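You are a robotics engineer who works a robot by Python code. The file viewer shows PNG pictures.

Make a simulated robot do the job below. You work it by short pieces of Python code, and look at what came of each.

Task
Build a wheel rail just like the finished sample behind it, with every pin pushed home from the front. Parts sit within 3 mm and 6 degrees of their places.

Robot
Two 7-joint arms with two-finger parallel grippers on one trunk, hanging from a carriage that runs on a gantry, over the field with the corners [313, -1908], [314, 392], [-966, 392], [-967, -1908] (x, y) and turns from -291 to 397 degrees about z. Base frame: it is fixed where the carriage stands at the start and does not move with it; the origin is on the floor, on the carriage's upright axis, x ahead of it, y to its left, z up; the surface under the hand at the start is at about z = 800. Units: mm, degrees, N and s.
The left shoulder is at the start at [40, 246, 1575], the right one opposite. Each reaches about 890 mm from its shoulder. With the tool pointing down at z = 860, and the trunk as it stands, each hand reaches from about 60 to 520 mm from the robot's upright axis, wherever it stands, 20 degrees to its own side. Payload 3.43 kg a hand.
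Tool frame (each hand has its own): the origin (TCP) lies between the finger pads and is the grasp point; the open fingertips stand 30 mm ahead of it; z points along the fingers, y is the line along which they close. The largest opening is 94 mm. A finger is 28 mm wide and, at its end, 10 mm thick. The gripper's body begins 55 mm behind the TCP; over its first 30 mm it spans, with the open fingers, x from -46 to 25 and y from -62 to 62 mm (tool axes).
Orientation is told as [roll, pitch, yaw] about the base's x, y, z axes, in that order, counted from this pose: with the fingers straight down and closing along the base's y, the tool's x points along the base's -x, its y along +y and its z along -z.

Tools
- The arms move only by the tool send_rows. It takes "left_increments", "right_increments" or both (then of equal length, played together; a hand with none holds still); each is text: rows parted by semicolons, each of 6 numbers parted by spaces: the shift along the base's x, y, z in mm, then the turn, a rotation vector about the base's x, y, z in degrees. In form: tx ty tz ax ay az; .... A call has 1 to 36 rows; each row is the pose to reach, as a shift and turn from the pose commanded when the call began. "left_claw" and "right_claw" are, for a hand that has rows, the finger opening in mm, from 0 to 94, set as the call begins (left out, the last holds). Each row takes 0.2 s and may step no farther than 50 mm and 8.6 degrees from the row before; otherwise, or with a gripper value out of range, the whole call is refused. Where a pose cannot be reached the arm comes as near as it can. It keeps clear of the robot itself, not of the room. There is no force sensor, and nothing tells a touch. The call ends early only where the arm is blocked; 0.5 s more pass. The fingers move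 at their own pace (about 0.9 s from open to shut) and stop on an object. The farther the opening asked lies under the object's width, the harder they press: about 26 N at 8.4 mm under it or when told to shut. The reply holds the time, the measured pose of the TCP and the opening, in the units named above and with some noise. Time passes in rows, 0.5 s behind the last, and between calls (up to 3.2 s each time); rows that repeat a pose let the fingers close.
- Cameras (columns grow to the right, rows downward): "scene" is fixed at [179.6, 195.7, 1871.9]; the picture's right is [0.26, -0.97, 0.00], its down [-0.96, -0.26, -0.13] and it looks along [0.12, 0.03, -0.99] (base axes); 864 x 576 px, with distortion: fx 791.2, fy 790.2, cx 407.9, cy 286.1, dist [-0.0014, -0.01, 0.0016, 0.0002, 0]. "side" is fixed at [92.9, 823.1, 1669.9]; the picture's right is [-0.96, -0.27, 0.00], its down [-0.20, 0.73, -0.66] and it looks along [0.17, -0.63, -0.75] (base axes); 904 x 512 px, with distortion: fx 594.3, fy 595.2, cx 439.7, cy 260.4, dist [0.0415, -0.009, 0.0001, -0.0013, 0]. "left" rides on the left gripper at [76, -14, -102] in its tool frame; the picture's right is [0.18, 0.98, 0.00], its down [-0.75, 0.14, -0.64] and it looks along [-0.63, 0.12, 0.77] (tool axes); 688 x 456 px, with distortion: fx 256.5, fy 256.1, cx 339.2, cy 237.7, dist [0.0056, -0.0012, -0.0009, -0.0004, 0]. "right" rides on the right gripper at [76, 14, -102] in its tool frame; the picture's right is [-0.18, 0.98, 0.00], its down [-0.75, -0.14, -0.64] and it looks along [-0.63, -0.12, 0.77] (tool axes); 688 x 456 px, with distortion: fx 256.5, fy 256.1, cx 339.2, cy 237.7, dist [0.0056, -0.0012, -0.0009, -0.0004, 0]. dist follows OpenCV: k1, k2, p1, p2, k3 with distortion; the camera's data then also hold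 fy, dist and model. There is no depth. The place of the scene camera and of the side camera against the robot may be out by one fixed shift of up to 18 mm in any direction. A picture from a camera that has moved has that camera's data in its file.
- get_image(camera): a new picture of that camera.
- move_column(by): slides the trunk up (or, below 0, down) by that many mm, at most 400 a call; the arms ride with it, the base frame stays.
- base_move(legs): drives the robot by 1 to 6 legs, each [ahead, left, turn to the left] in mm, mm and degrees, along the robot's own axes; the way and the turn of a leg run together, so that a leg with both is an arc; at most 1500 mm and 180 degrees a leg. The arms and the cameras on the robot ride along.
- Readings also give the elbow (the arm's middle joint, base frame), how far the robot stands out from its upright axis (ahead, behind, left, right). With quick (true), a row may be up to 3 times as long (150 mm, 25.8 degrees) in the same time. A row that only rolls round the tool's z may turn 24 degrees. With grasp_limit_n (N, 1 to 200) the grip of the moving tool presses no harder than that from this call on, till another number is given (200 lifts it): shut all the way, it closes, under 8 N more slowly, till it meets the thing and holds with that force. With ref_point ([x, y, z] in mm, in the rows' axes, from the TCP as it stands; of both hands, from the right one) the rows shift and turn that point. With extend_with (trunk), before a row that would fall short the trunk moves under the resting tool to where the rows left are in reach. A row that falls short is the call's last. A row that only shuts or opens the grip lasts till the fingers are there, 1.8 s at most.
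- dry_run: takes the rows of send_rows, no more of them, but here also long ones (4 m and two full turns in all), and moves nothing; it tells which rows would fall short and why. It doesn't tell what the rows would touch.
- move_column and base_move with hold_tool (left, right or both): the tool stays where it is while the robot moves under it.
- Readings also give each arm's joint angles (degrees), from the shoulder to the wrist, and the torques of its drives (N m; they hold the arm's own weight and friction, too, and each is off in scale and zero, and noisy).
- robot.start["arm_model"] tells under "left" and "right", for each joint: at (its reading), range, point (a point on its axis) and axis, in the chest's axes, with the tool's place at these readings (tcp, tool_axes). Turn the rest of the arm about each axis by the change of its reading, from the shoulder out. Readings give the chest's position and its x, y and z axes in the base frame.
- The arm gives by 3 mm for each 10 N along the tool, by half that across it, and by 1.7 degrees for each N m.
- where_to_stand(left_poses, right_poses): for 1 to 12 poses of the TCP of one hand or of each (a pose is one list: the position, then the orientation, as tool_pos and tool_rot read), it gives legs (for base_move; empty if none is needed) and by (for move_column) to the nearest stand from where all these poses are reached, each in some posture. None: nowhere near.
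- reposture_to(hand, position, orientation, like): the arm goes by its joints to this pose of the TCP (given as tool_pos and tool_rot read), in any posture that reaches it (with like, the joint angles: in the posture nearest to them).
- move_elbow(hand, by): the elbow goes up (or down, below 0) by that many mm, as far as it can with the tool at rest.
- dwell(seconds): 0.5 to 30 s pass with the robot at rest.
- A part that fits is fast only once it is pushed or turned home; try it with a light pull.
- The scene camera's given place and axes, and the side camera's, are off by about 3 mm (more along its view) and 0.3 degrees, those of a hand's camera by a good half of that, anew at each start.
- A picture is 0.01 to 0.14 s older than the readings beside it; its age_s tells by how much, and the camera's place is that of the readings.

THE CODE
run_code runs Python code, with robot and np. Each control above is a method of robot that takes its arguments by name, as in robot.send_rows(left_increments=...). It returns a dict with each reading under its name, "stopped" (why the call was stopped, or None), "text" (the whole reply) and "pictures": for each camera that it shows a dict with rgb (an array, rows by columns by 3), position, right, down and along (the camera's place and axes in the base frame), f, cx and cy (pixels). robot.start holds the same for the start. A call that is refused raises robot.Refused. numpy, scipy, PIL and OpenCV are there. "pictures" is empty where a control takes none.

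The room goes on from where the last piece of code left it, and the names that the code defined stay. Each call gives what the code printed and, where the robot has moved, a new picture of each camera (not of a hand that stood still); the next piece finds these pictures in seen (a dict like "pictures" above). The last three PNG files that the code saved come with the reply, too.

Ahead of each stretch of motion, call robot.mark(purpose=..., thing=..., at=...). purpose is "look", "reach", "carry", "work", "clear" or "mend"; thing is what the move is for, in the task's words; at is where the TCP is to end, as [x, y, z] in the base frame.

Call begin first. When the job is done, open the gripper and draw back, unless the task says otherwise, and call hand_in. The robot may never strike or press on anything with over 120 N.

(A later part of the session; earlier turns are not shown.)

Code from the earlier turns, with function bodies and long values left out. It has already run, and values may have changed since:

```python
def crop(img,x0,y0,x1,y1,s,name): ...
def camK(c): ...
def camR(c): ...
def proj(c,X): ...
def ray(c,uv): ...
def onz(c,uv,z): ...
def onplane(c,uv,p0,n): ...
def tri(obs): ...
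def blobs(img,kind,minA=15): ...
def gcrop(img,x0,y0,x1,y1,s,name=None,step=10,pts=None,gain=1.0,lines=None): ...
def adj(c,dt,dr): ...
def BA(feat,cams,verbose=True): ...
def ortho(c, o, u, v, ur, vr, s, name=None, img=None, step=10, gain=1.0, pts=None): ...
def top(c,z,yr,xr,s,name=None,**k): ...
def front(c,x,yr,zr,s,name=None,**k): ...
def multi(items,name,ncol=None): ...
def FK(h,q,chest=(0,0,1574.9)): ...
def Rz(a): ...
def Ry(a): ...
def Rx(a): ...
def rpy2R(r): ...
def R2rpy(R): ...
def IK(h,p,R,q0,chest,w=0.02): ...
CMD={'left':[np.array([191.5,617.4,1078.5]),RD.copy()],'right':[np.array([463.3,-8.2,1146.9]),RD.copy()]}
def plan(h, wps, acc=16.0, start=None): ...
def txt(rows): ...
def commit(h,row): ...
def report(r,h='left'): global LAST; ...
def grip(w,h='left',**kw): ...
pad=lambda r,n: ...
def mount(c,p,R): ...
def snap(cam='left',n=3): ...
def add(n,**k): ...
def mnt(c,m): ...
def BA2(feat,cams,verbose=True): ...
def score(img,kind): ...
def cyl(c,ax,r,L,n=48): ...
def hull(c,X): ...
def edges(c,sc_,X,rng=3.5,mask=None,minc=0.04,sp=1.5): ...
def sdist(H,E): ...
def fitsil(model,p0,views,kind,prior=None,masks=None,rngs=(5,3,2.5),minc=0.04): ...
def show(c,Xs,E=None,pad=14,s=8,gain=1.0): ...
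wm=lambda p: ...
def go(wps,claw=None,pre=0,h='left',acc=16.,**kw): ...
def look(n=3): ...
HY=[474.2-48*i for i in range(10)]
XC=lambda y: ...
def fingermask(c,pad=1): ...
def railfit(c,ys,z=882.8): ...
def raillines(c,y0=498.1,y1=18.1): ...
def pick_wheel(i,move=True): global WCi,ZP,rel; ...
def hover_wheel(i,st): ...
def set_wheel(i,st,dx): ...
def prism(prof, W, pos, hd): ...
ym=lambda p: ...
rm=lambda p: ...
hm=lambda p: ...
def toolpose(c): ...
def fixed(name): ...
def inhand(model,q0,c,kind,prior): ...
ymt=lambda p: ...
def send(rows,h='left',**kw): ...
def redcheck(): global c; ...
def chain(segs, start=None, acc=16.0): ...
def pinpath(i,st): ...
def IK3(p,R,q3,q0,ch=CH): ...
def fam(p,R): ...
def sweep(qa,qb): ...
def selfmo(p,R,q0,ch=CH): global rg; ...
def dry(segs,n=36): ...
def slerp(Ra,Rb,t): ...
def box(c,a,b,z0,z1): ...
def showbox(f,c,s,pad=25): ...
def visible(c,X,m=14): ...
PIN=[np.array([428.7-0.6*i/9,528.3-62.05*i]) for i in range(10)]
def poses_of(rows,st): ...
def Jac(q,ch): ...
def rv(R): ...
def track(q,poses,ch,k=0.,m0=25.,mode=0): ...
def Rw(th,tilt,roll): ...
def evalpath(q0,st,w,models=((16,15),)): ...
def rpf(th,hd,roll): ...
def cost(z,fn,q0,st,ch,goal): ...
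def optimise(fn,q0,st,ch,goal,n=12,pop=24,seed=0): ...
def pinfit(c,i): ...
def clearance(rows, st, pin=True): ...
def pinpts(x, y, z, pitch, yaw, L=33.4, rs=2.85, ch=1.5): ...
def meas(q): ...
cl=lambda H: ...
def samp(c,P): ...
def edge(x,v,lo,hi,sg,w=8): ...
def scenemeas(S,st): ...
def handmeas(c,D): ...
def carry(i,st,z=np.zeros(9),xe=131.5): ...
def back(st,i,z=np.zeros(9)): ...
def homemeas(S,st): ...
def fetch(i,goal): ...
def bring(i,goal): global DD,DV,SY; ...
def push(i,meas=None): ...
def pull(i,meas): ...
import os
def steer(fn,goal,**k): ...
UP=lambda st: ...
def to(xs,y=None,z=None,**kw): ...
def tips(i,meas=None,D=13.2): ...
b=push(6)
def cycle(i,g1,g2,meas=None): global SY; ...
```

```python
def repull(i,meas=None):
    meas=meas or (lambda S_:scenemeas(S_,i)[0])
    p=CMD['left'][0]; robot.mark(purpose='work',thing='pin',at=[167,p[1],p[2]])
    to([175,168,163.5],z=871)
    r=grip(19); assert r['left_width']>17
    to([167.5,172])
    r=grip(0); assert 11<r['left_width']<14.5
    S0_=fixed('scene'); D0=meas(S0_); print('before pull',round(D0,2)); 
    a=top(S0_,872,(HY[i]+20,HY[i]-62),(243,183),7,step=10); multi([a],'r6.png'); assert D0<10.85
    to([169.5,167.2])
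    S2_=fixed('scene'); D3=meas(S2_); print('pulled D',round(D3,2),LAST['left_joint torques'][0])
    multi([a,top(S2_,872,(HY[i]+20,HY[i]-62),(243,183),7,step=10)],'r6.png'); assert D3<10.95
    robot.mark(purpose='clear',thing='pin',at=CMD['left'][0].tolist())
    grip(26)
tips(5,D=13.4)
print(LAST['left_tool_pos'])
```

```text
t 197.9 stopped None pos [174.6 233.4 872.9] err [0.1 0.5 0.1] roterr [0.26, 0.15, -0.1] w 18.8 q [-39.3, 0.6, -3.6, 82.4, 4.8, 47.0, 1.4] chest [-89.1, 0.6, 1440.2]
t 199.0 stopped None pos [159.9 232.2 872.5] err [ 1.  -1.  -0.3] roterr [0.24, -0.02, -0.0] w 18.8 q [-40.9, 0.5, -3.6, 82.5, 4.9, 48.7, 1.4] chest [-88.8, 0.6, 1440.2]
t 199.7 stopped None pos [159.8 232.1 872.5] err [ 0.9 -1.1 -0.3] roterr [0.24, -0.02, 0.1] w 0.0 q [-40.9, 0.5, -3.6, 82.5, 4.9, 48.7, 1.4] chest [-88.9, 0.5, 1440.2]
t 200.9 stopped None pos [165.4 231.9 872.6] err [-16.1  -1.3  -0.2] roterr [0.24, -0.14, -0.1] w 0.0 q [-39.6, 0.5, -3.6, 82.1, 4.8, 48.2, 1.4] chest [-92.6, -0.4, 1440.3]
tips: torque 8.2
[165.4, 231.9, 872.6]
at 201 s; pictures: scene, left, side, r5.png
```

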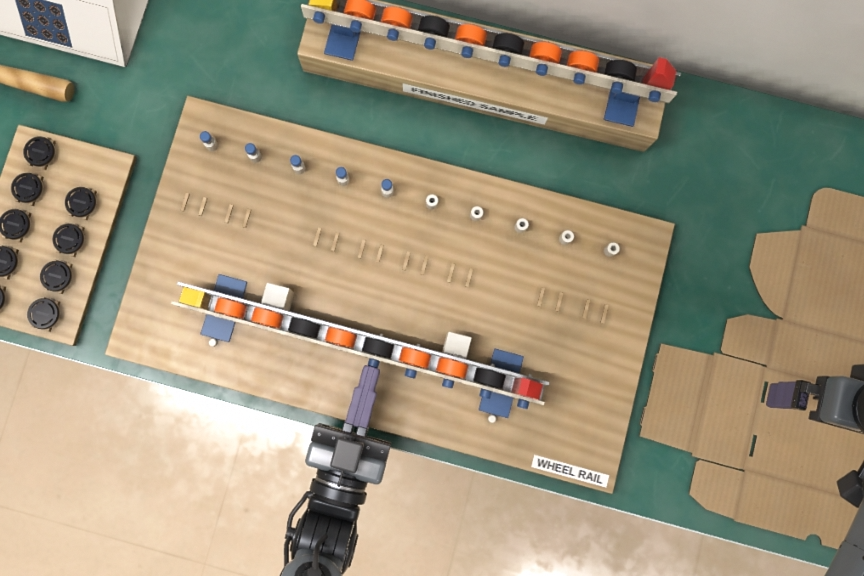

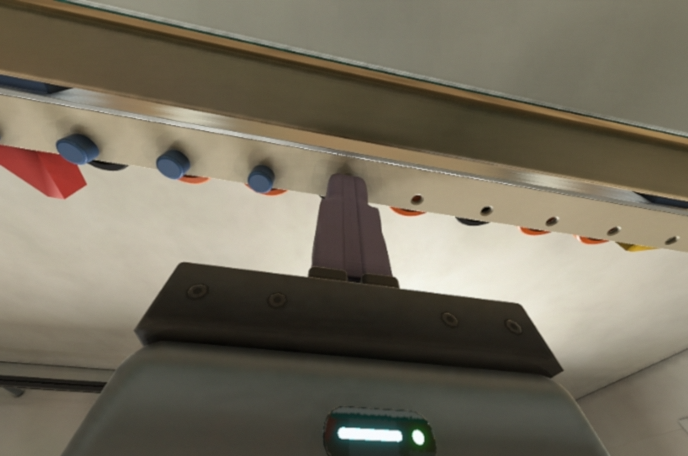

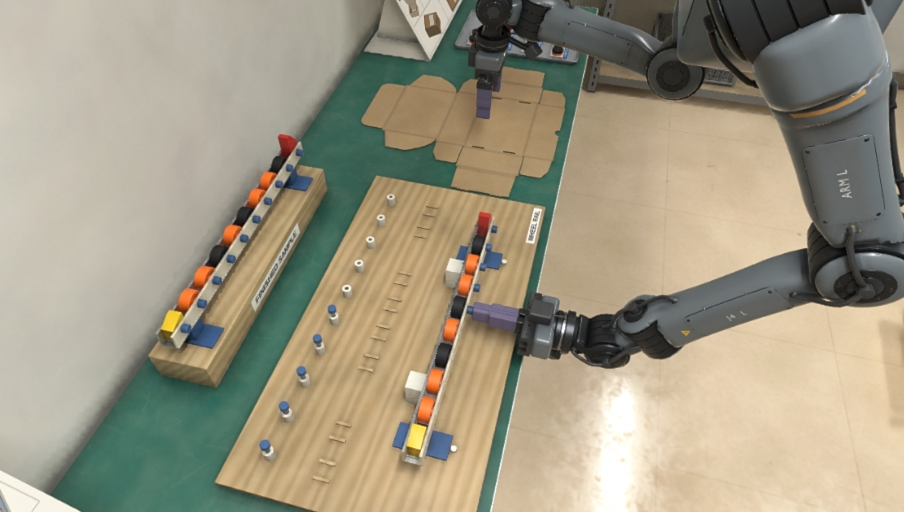

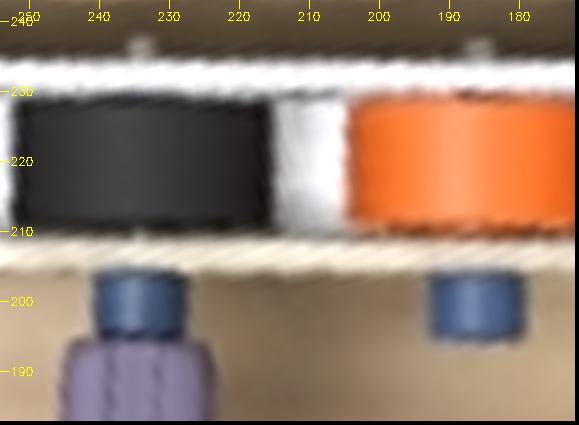

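```python
repull(5)
```

```text
t 201.9 stopped None pos [163.5 232.4 869.9] err [ 0.  -0.8 -1.1] roterr [0.19, 0.07, -0.2] w 0.0 q [-40.1, 0.5, -3.6, 81.9, 4.8, 48.4, 1.5] chest [-88.0, -0.1, 1439.3]
t 202.7 stopped None pos [163.3 232.5 870. ] err [-0.2 -0.7 -1. ] roterr [0.07, 0.23, -0.1] w 18.9 q [-40.2, 0.5, -3.6, 81.9, 4.8, 48.4, 1.5] chest [-88.1, -0.1, 1439.4]
t 203.6 stopped None pos [171.9 232.7 871.4] err [-0.1 -0.5  0.4] roterr [0.13, 0.15, -0.1] w 18.9 q [-39.4, 0.5, -3.6, 82.0, 4.8, 47.5, 1.5] chest [-88.1, -0.1, 1439.4]
t 204.3 stopped None pos [172.  232.8 871.1] err [ 0.  -0.4  0.1] roterr [0.14, 0.16, -0.2] w 12.4 q [-39.3, 0.5, -3.6, 82.0, 4.8, 47.5, 1.5] chest [-88.1, -0.1, 1439.4]
before pull 10.32
t 205.0 stopped None pos [170.5 232.3 872.3] err [ 3.3 -0.9  1.3] roterr [0.06, 0.22, 0.1] w 12.4 q [-39.7, 0.6, -3.6, 82.1, 4.7, 47.6, 1.6] chest [-88.7, 0.3, 1439.5]
pulled D 10.44 -7.92
t 206.0 stopped None pos [166.1 232.1 872.6] err [-1.1 -1.1  1.6] roterr [0.13, 0.15, -0.2] w 26.3 q [-39.9, 0.6, -3.6, 82.1, 4.7, 47.9, 1.6] chest [-88.7, 0.2, 1439.1]
at 206 s; pictures: scene, right, left, side, r6.png
```

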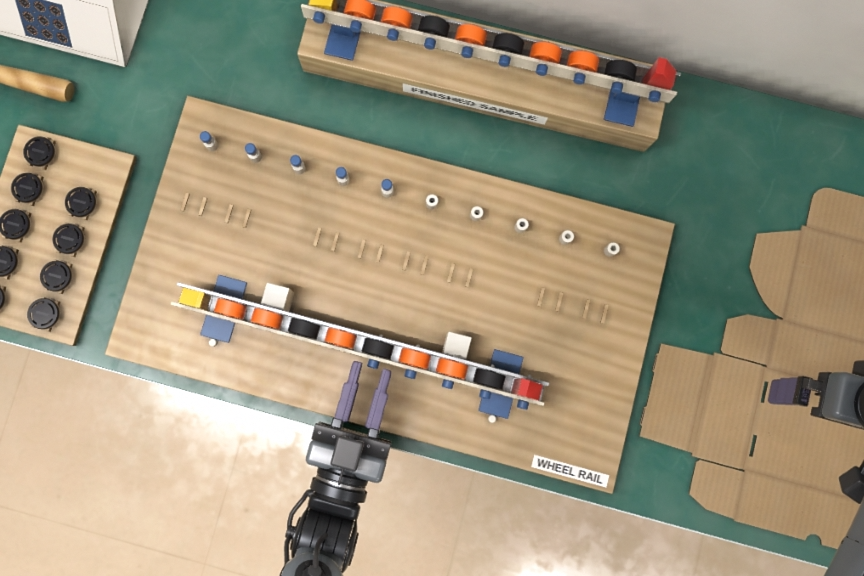

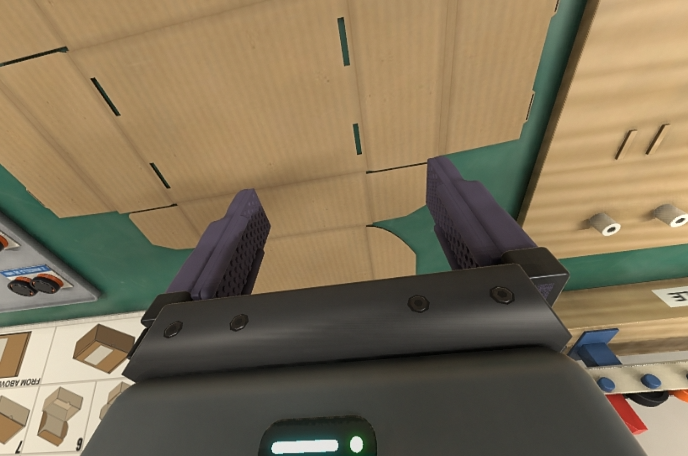

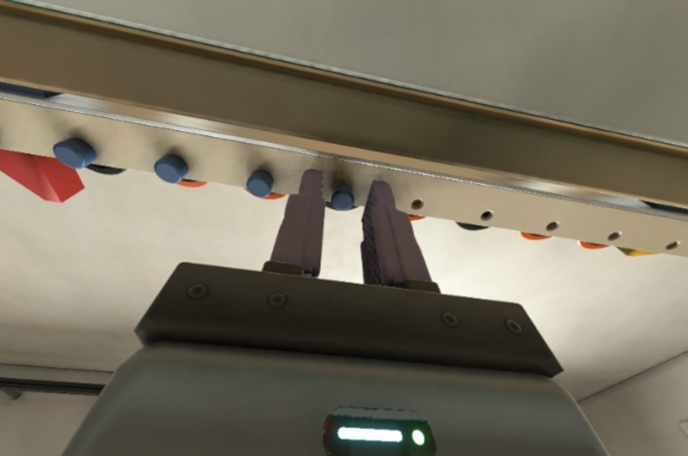

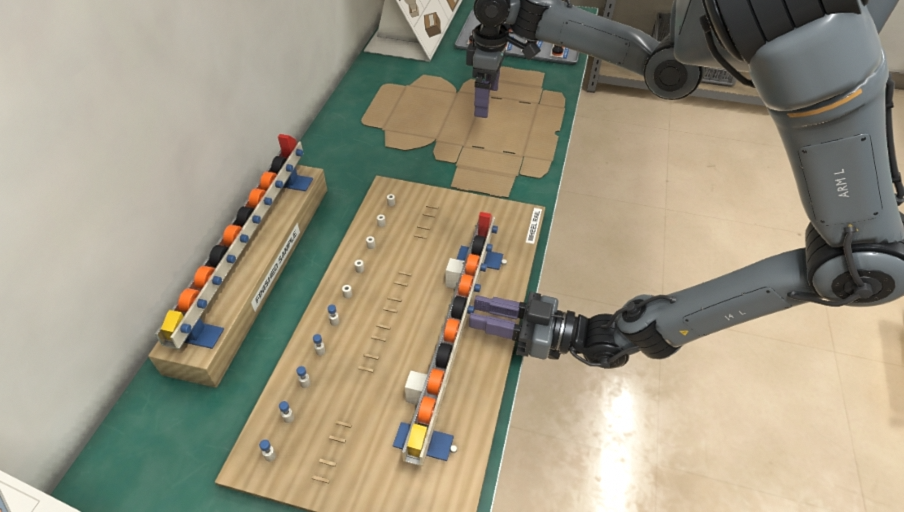

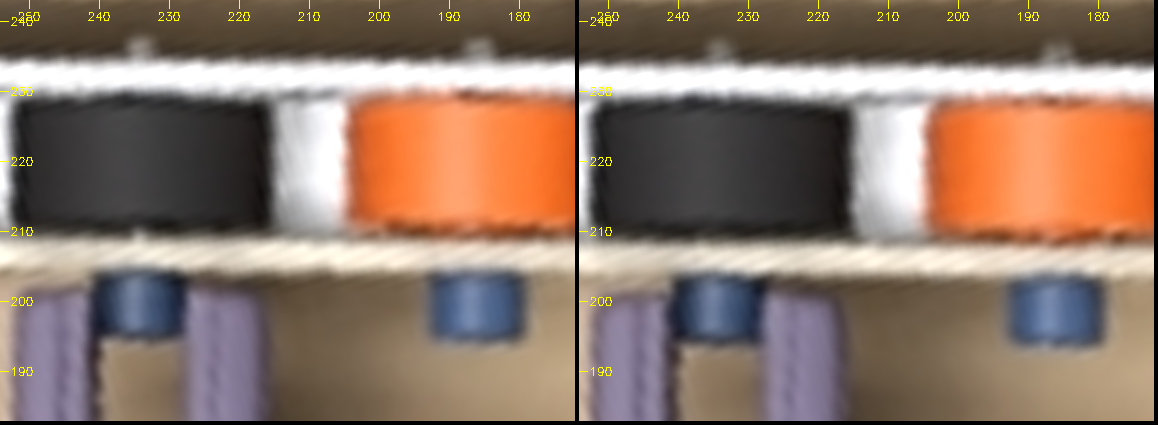

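```python
cycle(4,0,0)
```

```text
steer [ 3.  3. -1.  3.  1. -1. -9.  1.  2.] 16 21 expect [ 15.   1.   4.  76.   1. -90.  -5.] step 14.0 clear 18
21 rows t 210.6 stopped None pos [427.6 280.2 900.3] err [-0.   0.1 -0.7] roterr [-0.0, -0.1, 0.0] w 26.3 q [14.5, 1.0, 4.3, 76.0, -0.6, -90.4, -3.6] chest [-88.6, 0.2, 1439.1]
pin [428.2 278.5] in tool [-0.3 -1.4 41.7] 0.1 49
3 rows t 211.6 stopped None pos [428.  277.2 881.5] err [-0.6 -1.4 -0.4] roterr [-0.0, -0.1, 0.0] w 26.3 q [15.0, 1.0, 3.9, 72.2, -0.5, -87.1, -3.4] chest [-88.6, 0.2, 1439.1]
at grip [ 1.1  1.1 21.4] 0.14
t 212.3 stopped None pos [428.1 277.3 881.6] err [-0.5 -1.3 -0.3] roterr [-0.0, -0.1, 0.0] w 12.8 q [15.0, 1.0, 3.9, 72.2, -0.5, -87.1, -3.4] chest [-88.6, 0.3, 1439.1]
steer [ 7.  5. -0.  0.  1. -1. -3. -3. -0.] 17 22 expect [-43.   2.   3.  82.  -1.  52.   3.] step 15.0 clear 13
22 rows t 217.2 stopped None pos [132.5 281.7 870.4] err [ 1.   0.7 -0.8] roterr [0.19, 0.23, -0.2] w 12.7 q [-43.4, 1.8, 3.7, 81.9, -2.2, 51.5, 1.9] chest [-88.5, 0.2, 1438.6]
scene D 48.79 dy -1.14
head v 184.0 hole px 341.8 169.0 hole [202.7 280.5 872.2] tip to hole [5.2 0.2 2.1]
t 218.6 stopped None pos [148.5 280.2 873.7] err [ 0.8 -0.5  0.6] roterr [0.29, 0.22, -0.2] w 12.6 q [-42.2, 1.8, 3.6, 82.8, -2.2, 49.5, 1.9] chest [-88.5, 0.2, 1438.6]
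entered 15.8 of 16.2
t 220.5 stopped None pos [172.6 281.1 872.4] err [-9.9  0.4 -0.7] roterr [0.25, 0.61, -0.2] w 12.8 q [-39.3, 1.9, 3.5, 82.6, -2.1, 46.6, 1.9] chest [-91.9, -0.8, 1438.8]
pressed: D 10.46 torque 4.35
t 221.6 stopped None pos [170.6 280.4 873.8] err [ 2.6 -0.3  0.7] roterr [0.23, 0.63, -0.1] w 12.8 q [-40.0, 1.8, 3.6, 82.9, -2.1, 46.8, 1.9] chest [-88.0, -0.4, 1437.5]
pulled: D 10.62 torque -6.08
t 222.7 stopped None pos [169.5 279.3 873.8] err [ 1.5 -1.4  0.7] roterr [0.24, 0.13, -0.1] w 25.4 q [-40.1, 1.8, 3.5, 82.6, -2.1, 47.7, 1.8] chest [-88.9, 1.1, 1438.7]
at 223 s; pictures: scene, left, side
```

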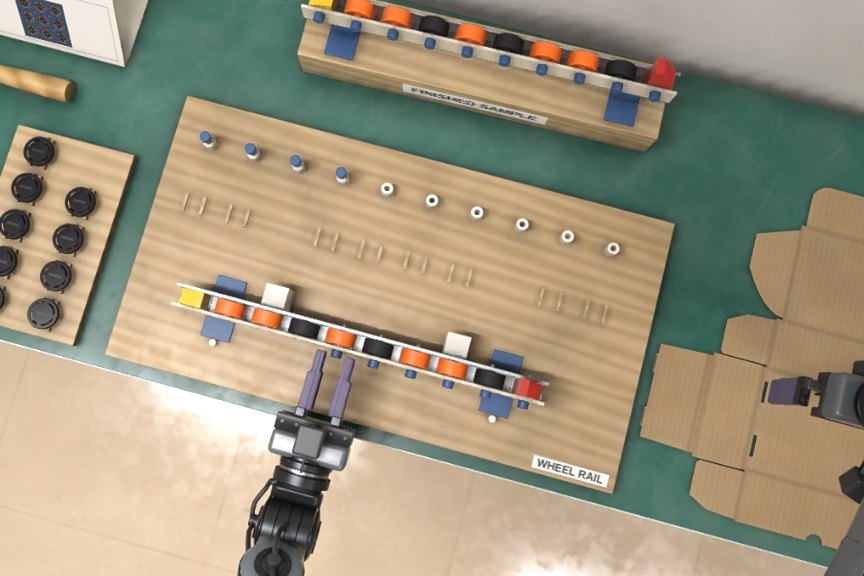

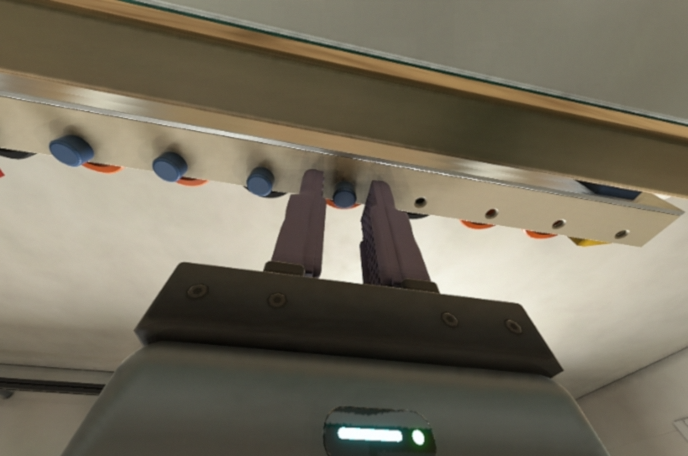

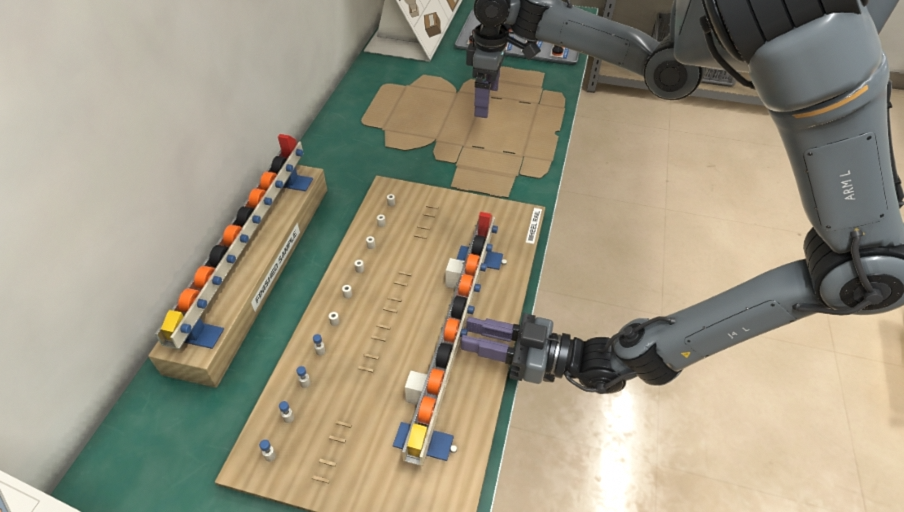

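```python
S_=fixed('scene')
print([round(scenemeas(S_,i)[0],2) for i in (4,5,6,7,9)],[round(homemeas(S_,i),2) for i in (4,5,6,7,8,9)])
multi([top(S_,872,(HY[4]+70,HY[7]-20),(243,183),5,step=10)],'r7.png')
```

```text
[np.float64(10.87), np.float64(10.58), np.float64(10.47), np.float64(10.22), np.float64(10.38)] [np.float64(10.78), np.float64(10.09), np.float64(10.52), np.float64(10.24), np.float64(8.72), np.float64(10.43)]
at 223 s; pictures: r7.png
```

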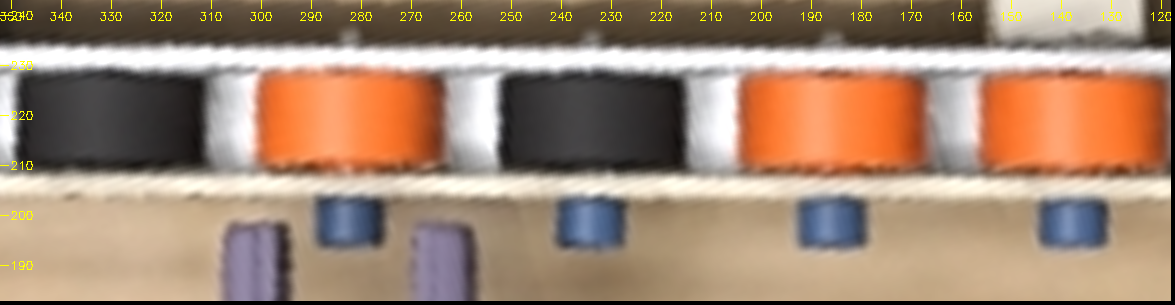

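```python
def cycle(i,g1,g2,meas=None):
    global SY
    fetch(i,g1); a=bring(i,g2)
    assert abs(DV[1]-SY-.7)<1.4
    DV[1]=.6*DV[1]+.4*(SY+.5); SY=DV[1]
    b=push(i,meas)
cycle(3,-4,-6)
```

```text
steer [  0.  12.   2.   3.  -0.  -1. -14.  -5.  -1.] 17 21 expect [ 16.   3.  12.  74.  -7. -90.  -6.] step 14.0 clear 17
21 rows t 227.3 stopped None pos [426.9 343.2 901.3] err [-0.8  1.1  0.3] roterr [-0.2, 0.0, -0.2] w 25.4 q [15.9, 3.4, 12.2, 73.8, -5.9, -90.0, -6.9] chest [-88.6, -0.2, 1439.6]
pin [428.6 339.6] in tool [ 0.4 -2.5 41.1] 0.11 49
3 rows t 228.2 stopped None pos [427.7 340.6 882.7] err [-0.3  1.1  1.2] roterr [-0.2, -0.1, -0.2] w 25.4 q [16.3, 3.7, 11.5, 70.0, -5.5, -86.6, -6.6] chest [-88.7, -0.2, 1439.6]
at grip [ 0.2  0.5 22.9] 0.09
t 228.9 stopped None pos [427.8 340.7 882.7] err [-0.2  1.2  1.2] roterr [-0.2, -0.1, -0.2] w 12.6 q [16.3, 3.7, 11.5, 70.0, -5.5, -86.6, -6.6] chest [-88.7, -0.2, 1439.6]
steer [12. 14.  2.  6.  0. -0. -6. -1.  0.] 18 22 expect [-42.   3.  10.  80.  -8.  52.   3.] step 15.0 clear 13
22 rows t 233.7 stopped None pos [131.3 328.2 872.7] err [-0.2 -0.8  1.5] roterr [0.28, 0.21, 0.1] w 12.3 q [-42.8, 3.3, 10.1, 81.0, -8.0, 51.7, 2.7] chest [-88.7, -0.5, 1438.8]
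scene D 48.6 dy -0.57
head v 184.6 hole px 343.3 166.6 hole [202.7 330.3 873.6] tip to hole [ 5.   0.9 -0.3]
t 235.0 stopped None pos [147.9 329.  871.2] err [ 0.4 -0.5  0.5] roterr [0.39, 0.23, -0.0] w 12.3 q [-41.1, 3.5, 10.1, 80.7, -7.9, 50.3, 2.9] chest [-88.8, -0.6, 1438.8]
entered 15.5 of 16.0
t 237.0 stopped None pos [174.7 328.3 869.3] err [-7.7 -1.2 -1.4] roterr [0.3, 0.29, -0.2] w 12.7 q [-37.9, 3.8, 9.7, 80.1, -7.8, 47.8, 2.9] chest [-89.5, 0.8, 1438.7]
pressed: D 13.07 torque 2.53
Traceback (most recent call last):
  File "code93", line 7, in <module>
    cycle(3,-4,-6)
    ~~~~~^^^^^^^^^
  File "code93", line 6, in cycle
    b=push(i,meas)
  File "code79", line 34, in push
    multi(ims,'r5.png'); assert D2<10.8
                                ^^^^^^^
AssertionError
at 237 s; pictures: scene, left, side, r4.png, r5.png
```

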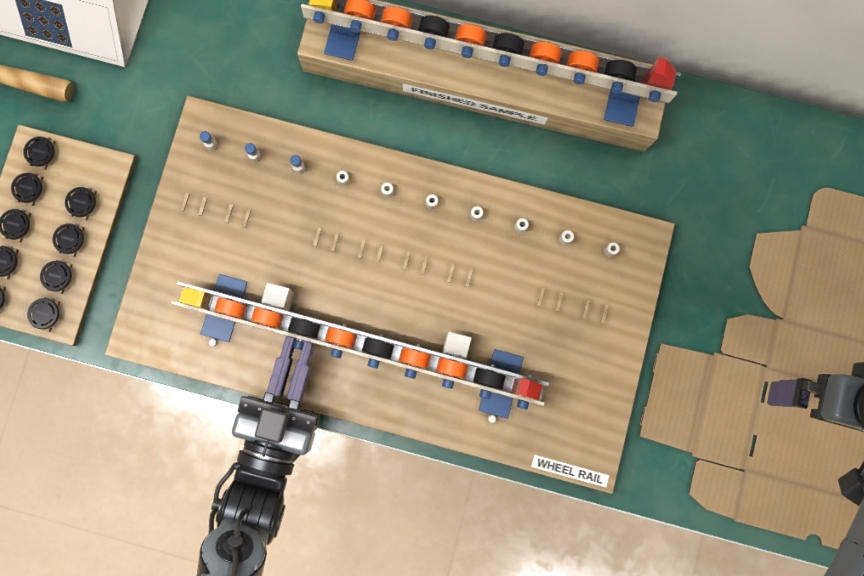

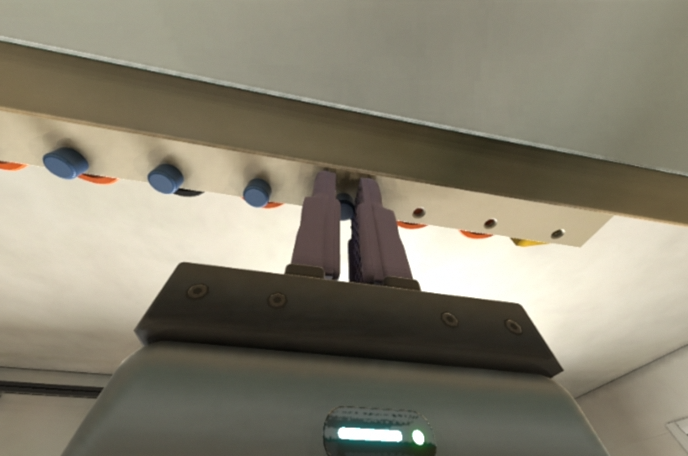

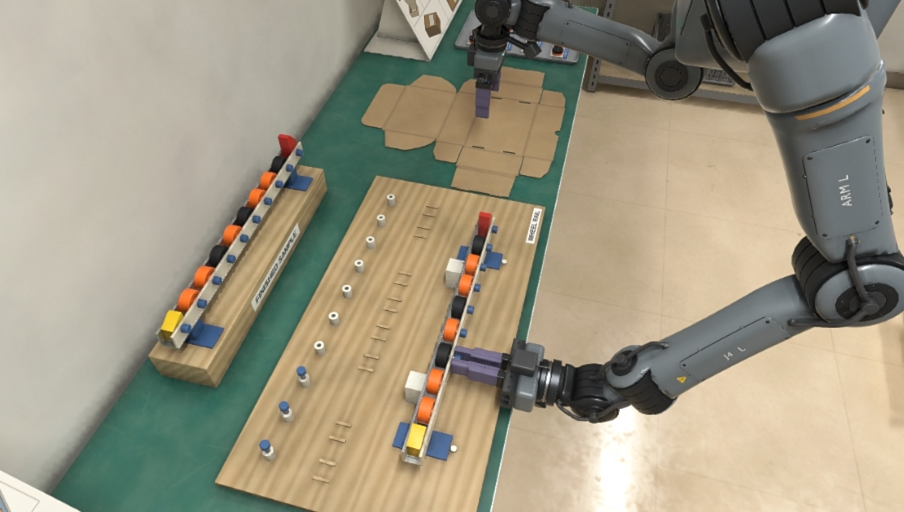

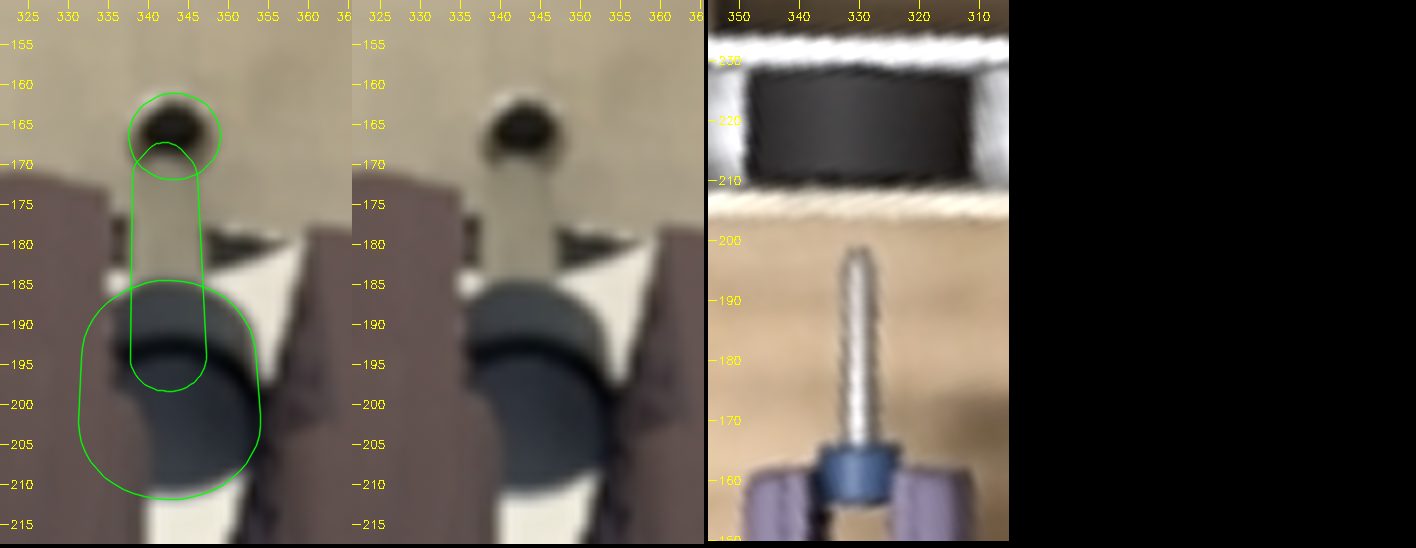

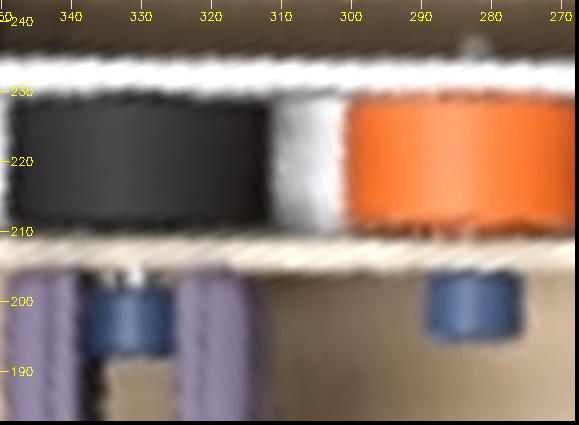

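```python
tips(3,D=13.1)
assert LAST['left_tool_pos'][0]>164
repull(3)
```

```text
t 238.0 stopped None pos [174.5 329.4 869.5] err [-0.2 -0.1 -1.2] roterr [0.4, 0.32, -0.1] w 18.5 q [-38.2, 3.9, 9.8, 80.3, -7.8, 47.7, 3.0] chest [-88.5, 0.6, 1439.1]
t 239.1 stopped None pos [158.4 329.  870.7] err [-0.8 -0.2 -0. ] roterr [0.3, 0.29, -0.1] w 18.7 q [-40.1, 3.7, 9.9, 80.7, -7.8, 49.2, 2.9] chest [-88.4, 0.5, 1439.1]
t 239.8 stopped None pos [158.5 328.9 870.7] err [-0.7 -0.3 -0. ] roterr [0.2, 0.29, -0.1] w 0.0 q [-40.1, 3.7, 9.9, 80.7, -7.8, 49.2, 2.9] chest [-88.4, 0.5, 1439.1]
t 241.1 stopped None pos [164.7 328.6 870.5] err [-16.8  -0.6  -0.2] roterr [0.18, 0.22, -0.2] w 0.0 q [-38.7, 3.8, 9.8, 80.3, -7.8, 48.5, 3.0] chest [-92.4, 0.2, 1438.6]
tips: torque 7.57
t 241.9 stopped None pos [164.8 328.3 870. ] err [ 1.3 -0.9 -1. ] roterr [0.38, 0.19, -0.1] w 0.0 q [-39.4, 3.8, 9.8, 80.6, -7.8, 48.8, 3.0] chest [-88.6, 0.3, 1437.7]
t 242.7 stopped None pos [163.1 327.7 871.2] err [-0.4 -1.5  0.2] roterr [0.29, 0.25, -0.1] w 19.1 q [-39.5, 3.7, 9.8, 80.6, -7.7, 48.8, 3.0] chest [-88.9, 0.3, 1437.8]
t 243.4 stopped None pos [172.1 329.2 871.5] err [0.1 0.  0.5] roterr [0.29, 0.22, -0.1] w 19.1 q [-38.6, 3.9, 9.8, 80.5, -7.7, 48.0, 3.0] chest [-88.8, 0.3, 1437.8]
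t 244.2 stopped None pos [172.2 327.3 871.8] err [ 0.2 -1.9  0.8] roterr [0.29, 0.23, -0.1] w 12.5 q [-38.6, 3.8, 9.7, 80.5, -7.7, 48.0, 3.0] chest [-88.8, 0.3, 1437.8]
before pull 10.48
t 244.9 stopped None pos [171.7 329.  872.4] err [ 4.5 -0.2  1.4] roterr [0.3, 0.26, -0.0] w 12.5 q [-38.9, 3.8, 9.7, 80.7, -7.7, 48.0, 3.0] chest [-88.1, 0.3, 1437.7]
pulled D 10.42 -7.95
t 245.8 stopped None pos [168.8 328.6 870.1] err [ 1.6 -0.6 -0.9] roterr [-0.19, 0.07, -0.2] w 26.3 q [-39.0, 3.8, 9.8, 80.4, -7.9, 48.6, 3.3] chest [-88.7, 0.3, 1437.8]
at 246 s; pictures: scene, left, side, r5.png, r6.png
```

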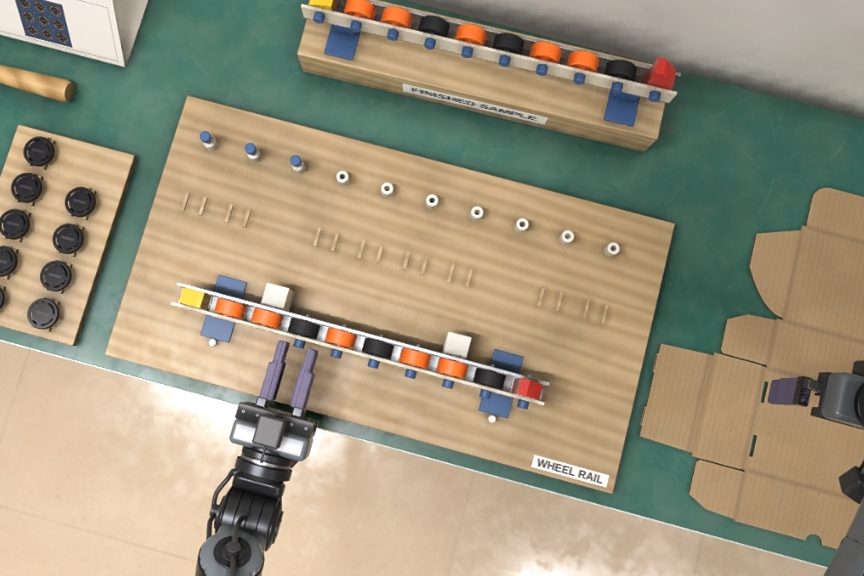

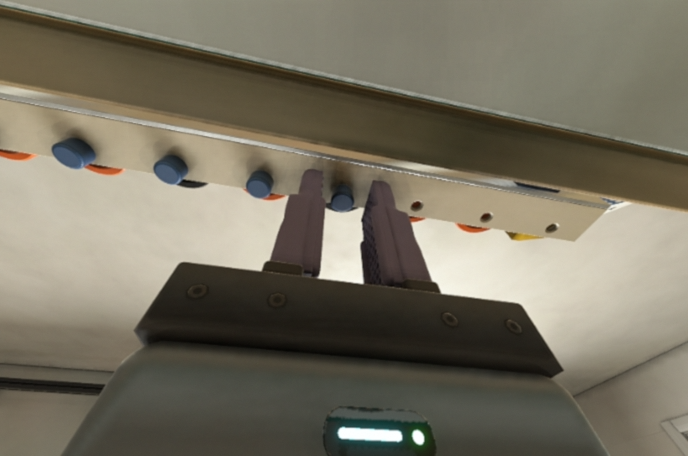

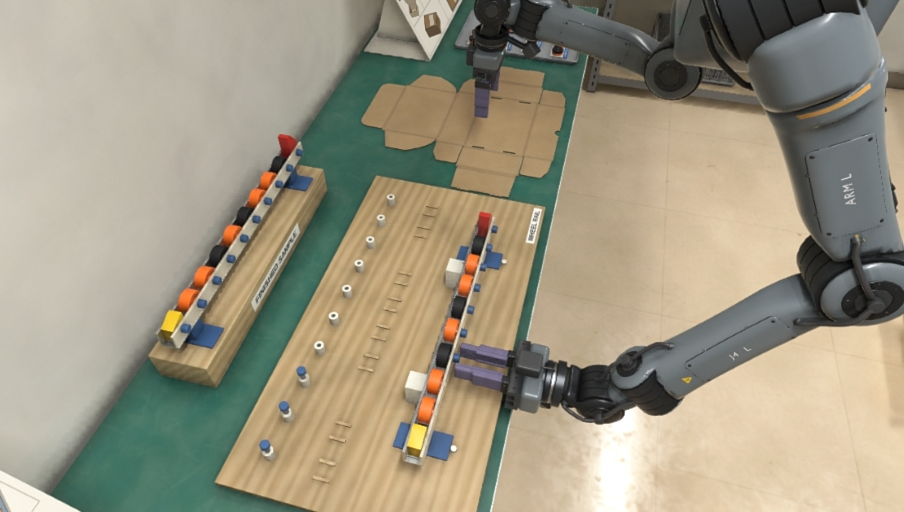

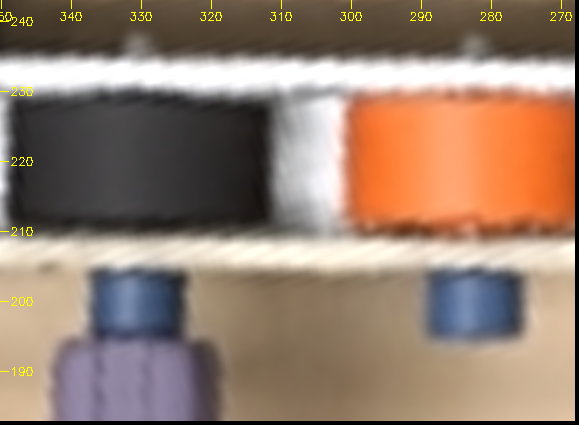

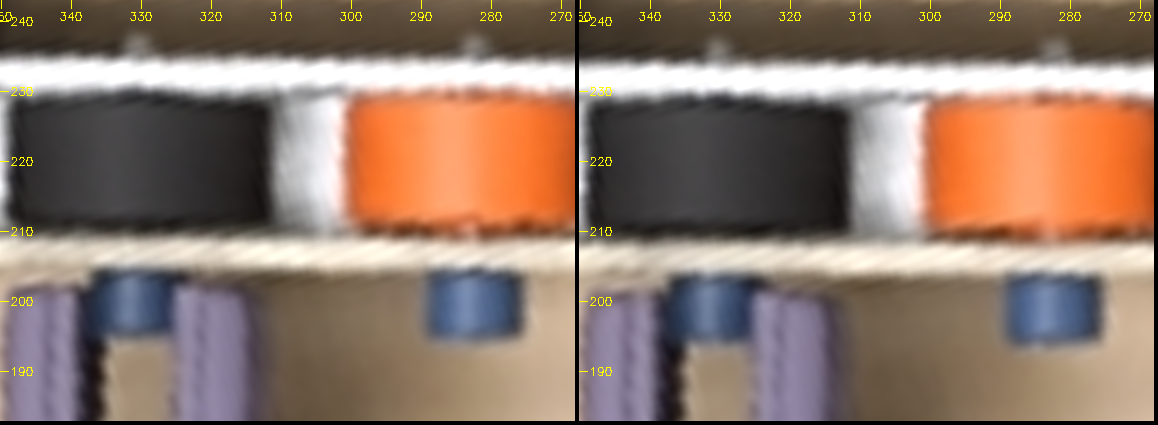

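```python
def fetch(i,goal):
    w=steer(lambda z:back(i+1,i,z),goal)
    robot.mark(purpose='reach',thing='pin',at=[*PIN[i],880.8])
    go(w)
    c=look(); q,T,e,n=pinfit(c,i); tp,tR=toolpose(c); d=q[:3]-tp; p=CMD['left'][0]; ez=LAST['left_tool_pos'][2]-p[2]
    print('pin',q[:2],'in tool',T,round(e,2),n); assert e<.35 and n>20 and np.abs(d[:2]).max()<5
    t=np.array([p[0]+d[0]+.3,p[1]+d[1],880.5])
    go([((t[0],t[1],893),None,4,10),(t,None,0,8)])
    c=look(2); q,T,e,n=pinfit(c,i); print('at grip',T,round(e,2)); assert abs(T[0])<4 and abs(T[1])<2.5
    r=grip(0); assert 11.5<r['left_width']<14.5
cycle(2,-8,-12)
```

```text
steer [ 14.  20.   5.   5.   0.  -1. -10.  -4.  -0.] 19 22 expect [ 18.   7.  19.  69.  -9. -89. -10.] step 14.0 clear 15
22 rows t 250.7 stopped None pos [428.9 402.9 899.4] err [ 1.1 -1.3 -1.6] roterr [0.1, 0.1, -0.1] w 26.3 q [18.5, 6.8, 18.3, 68.9, -8.5, -88.5, -10.9] chest [-88.2, -0.5, 1438.9]
pin [428.5 401.9] in tool [ 0.4 -2.1 41.2] 0.14 49
3 rows t 251.7 stopped None pos [427.1 402.4 881.2] err [-0.4  0.2  0.7] roterr [0.2, 0.0, 0.0] w 26.3 q [18.6, 7.0, 17.5, 65.4, -8.1, -85.2, -10.6] chest [-88.2, -0.5, 1438.9]
at grip [ 1.   0.8 20.4] 0.08
t 252.4 stopped None pos [427.1 402.5 881.1] err [-0.4  0.3  0.6] roterr [0.2, 0.0, 0.0] w 12.7 q [18.7, 7.0, 17.5, 65.4, -8.1, -85.2, -10.6] chest [-88.2, -0.5, 1438.9]
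steer [19. 22.  4.  0.  3. -1. -9.  0. -2.] 20 22 expect [-40.   5.  18.  77. -18.  53.   1.] step 15.0 clear 13
22 rows t 257.2 stopped None pos [131.8 376.  872.4] err [ 0.3 -1.   1.2] roterr [0.16, 0.42, -0.0] w 12.7 q [-40.8, 4.6, 18.1, 77.9, -17.3, 52.2, 1.4] chest [-88.2, -0.5, 1438.9]
scene D 50.58 dy -1.5
head v 185.6 hole px 342.7 166.4 hole [202.7 376.5 872.5] tip to hole [ 7.   0.4 -0. ]
t 258.6 stopped None pos [149.  376.6 872.2] err [-0.5 -0.3  1.2] roterr [0.09, 0.35, -0.1] w 12.7 q [-39.1, 4.8, 17.9, 77.9, -17.1, 50.5, 1.6] chest [-88.2, -0.6, 1438.9]
entered 18.1 of 18.0
t 260.5 stopped None pos [173.8 376.5 870.2] err [-10.   -0.4  -0.8] roterr [0.21, 0.09, -0.2] w 12.8 q [-35.9, 5.3, 17.4, 76.8, -16.7, 48.8, 1.6] chest [-89.8, 0.6, 1440.4]
pressed: D 9.86 torque 3.71
t 261.3 stopped None pos [172.6 376.6 871.2] err [ 3.4 -0.3  0.2] roterr [0.46, 0.1, -0.0] w 12.7 q [-36.6, 5.0, 17.5, 77.2, -16.5, 48.8, 1.6] chest [-87.5, 0.5, 1440.7]
pulled: D 10.07 torque -6.14
t 262.2 stopped None pos [169.4 376.2 872.5] err [ 0.2 -0.7  1.5] roterr [0.36, 0.13, 0.1] w 26.6 q [-36.8, 4.9, 17.5, 77.3, -16.6, 49.0, 1.5] chest [-89.1, 0.3, 1440.0]
at 262 s; pictures: scene, left, side, r4.png, r5.png, r6.png
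```

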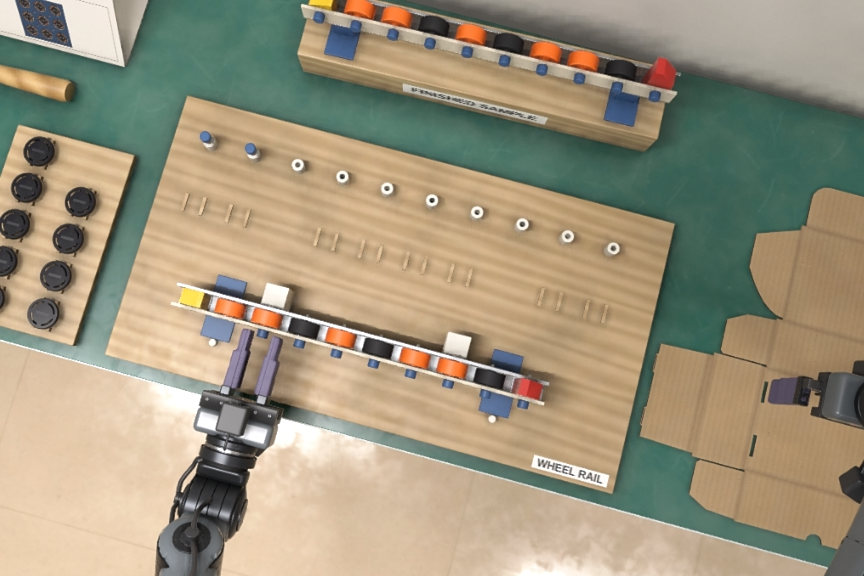

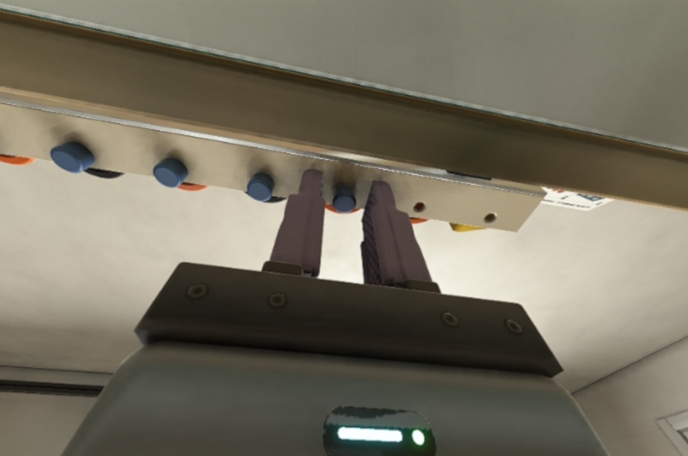

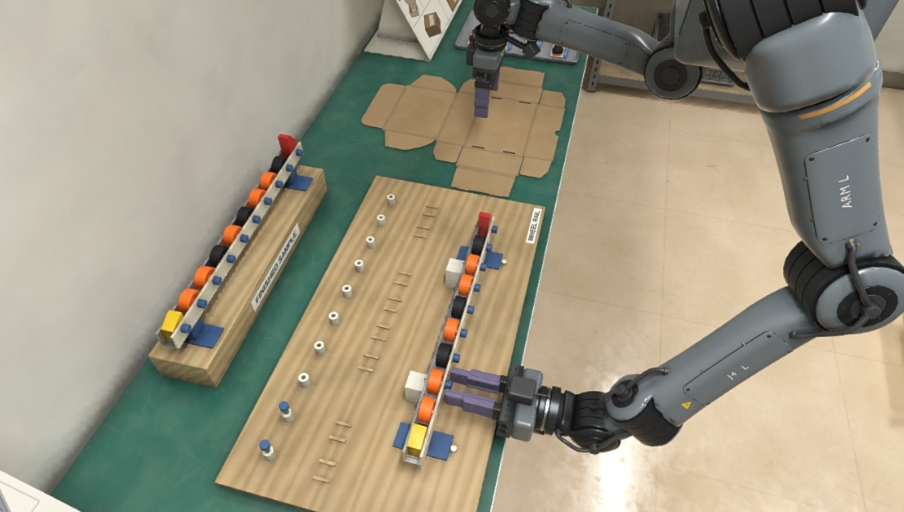

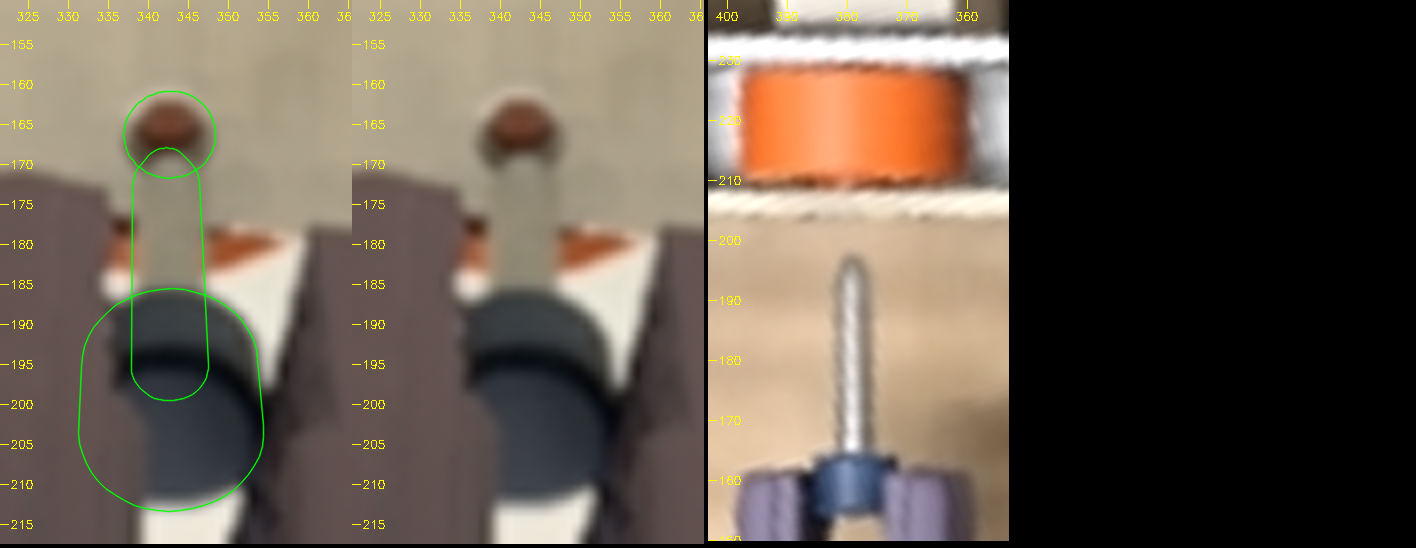

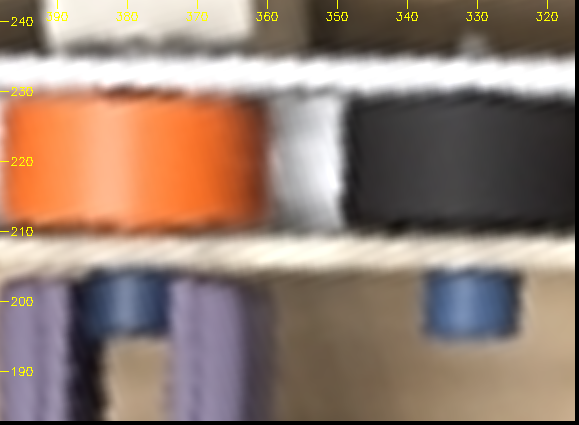

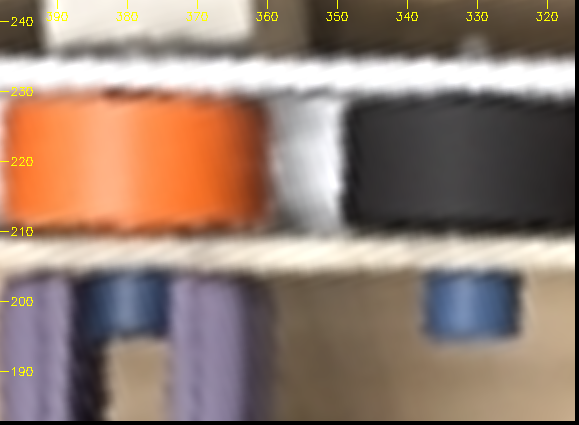

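```python
fetch(1,-13); a=bring(1,-20)
```

```text
steer [25. 24.  3.  4. -4.  0. -5. -6. -1.] 20 22 expect [ 22.  12.  24.  62. -17. -86.  -9.] step 14.0 clear 15
22 rows t 267.0 stopped None pos [427.2 468.4 900.6] err [-0.6  2.2 -0.4] roterr [-0.2, 0.1, -0.2] w 26.6 q [22.0, 11.5, 24.4, 61.8, -15.6, -86.6, -11.3] chest [-89.1, 0.3, 1440.3]
pin [428.4 465.2] in tool [ 0.1 -1.9 42.4] 0.13 50
3 rows t 268.0 stopped None pos [427.9 464.2 881.3] err [ 0.1 -0.1  0.8] roterr [-0.2, 0.1, -0.1] w 26.6 q [22.3, 12.0, 23.0, 57.8, -14.8, -82.9, -11.1] chest [-89.1, 0.3, 1440.3]
at grip [ 0.4  0.7 21.2] 0.08
t 268.7 stopped None pos [428.  464.5 880.5] err [ 0.2  0.2 -0. ] roterr [-0.2, 0.1, -0.1] w 12.7 q [22.4, 12.1, 23.0, 57.6, -14.7, -82.7, -11.2] chest [-89.2, 0.3, 1440.3]
steer [30. 24.  2.  3. -3. -1. -8. -6. -1.] 21 23 expect [-38.   8.  24.  72. -25.  54.   1.] step 13.0 clear 13
23 rows t 273.7 stopped None pos [132.9 425.6 872.6] err [1.4 0.6 1.4] roterr [0.3, 0.31, -0.2] w 12.7 q [-37.8, 7.1, 25.2, 72.8, -26.5, 53.3, -0.8] chest [-89.2, 0.3, 1439.7]
scene D 50.47 dy -3.05
head v 185.9 hole px 341.2 167.0 hole [202.7 425.4 873.7] tip to hole [ 6.9 -0.4  0.2]
at 274 s; pictures: scene, left, side, r4.png
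```

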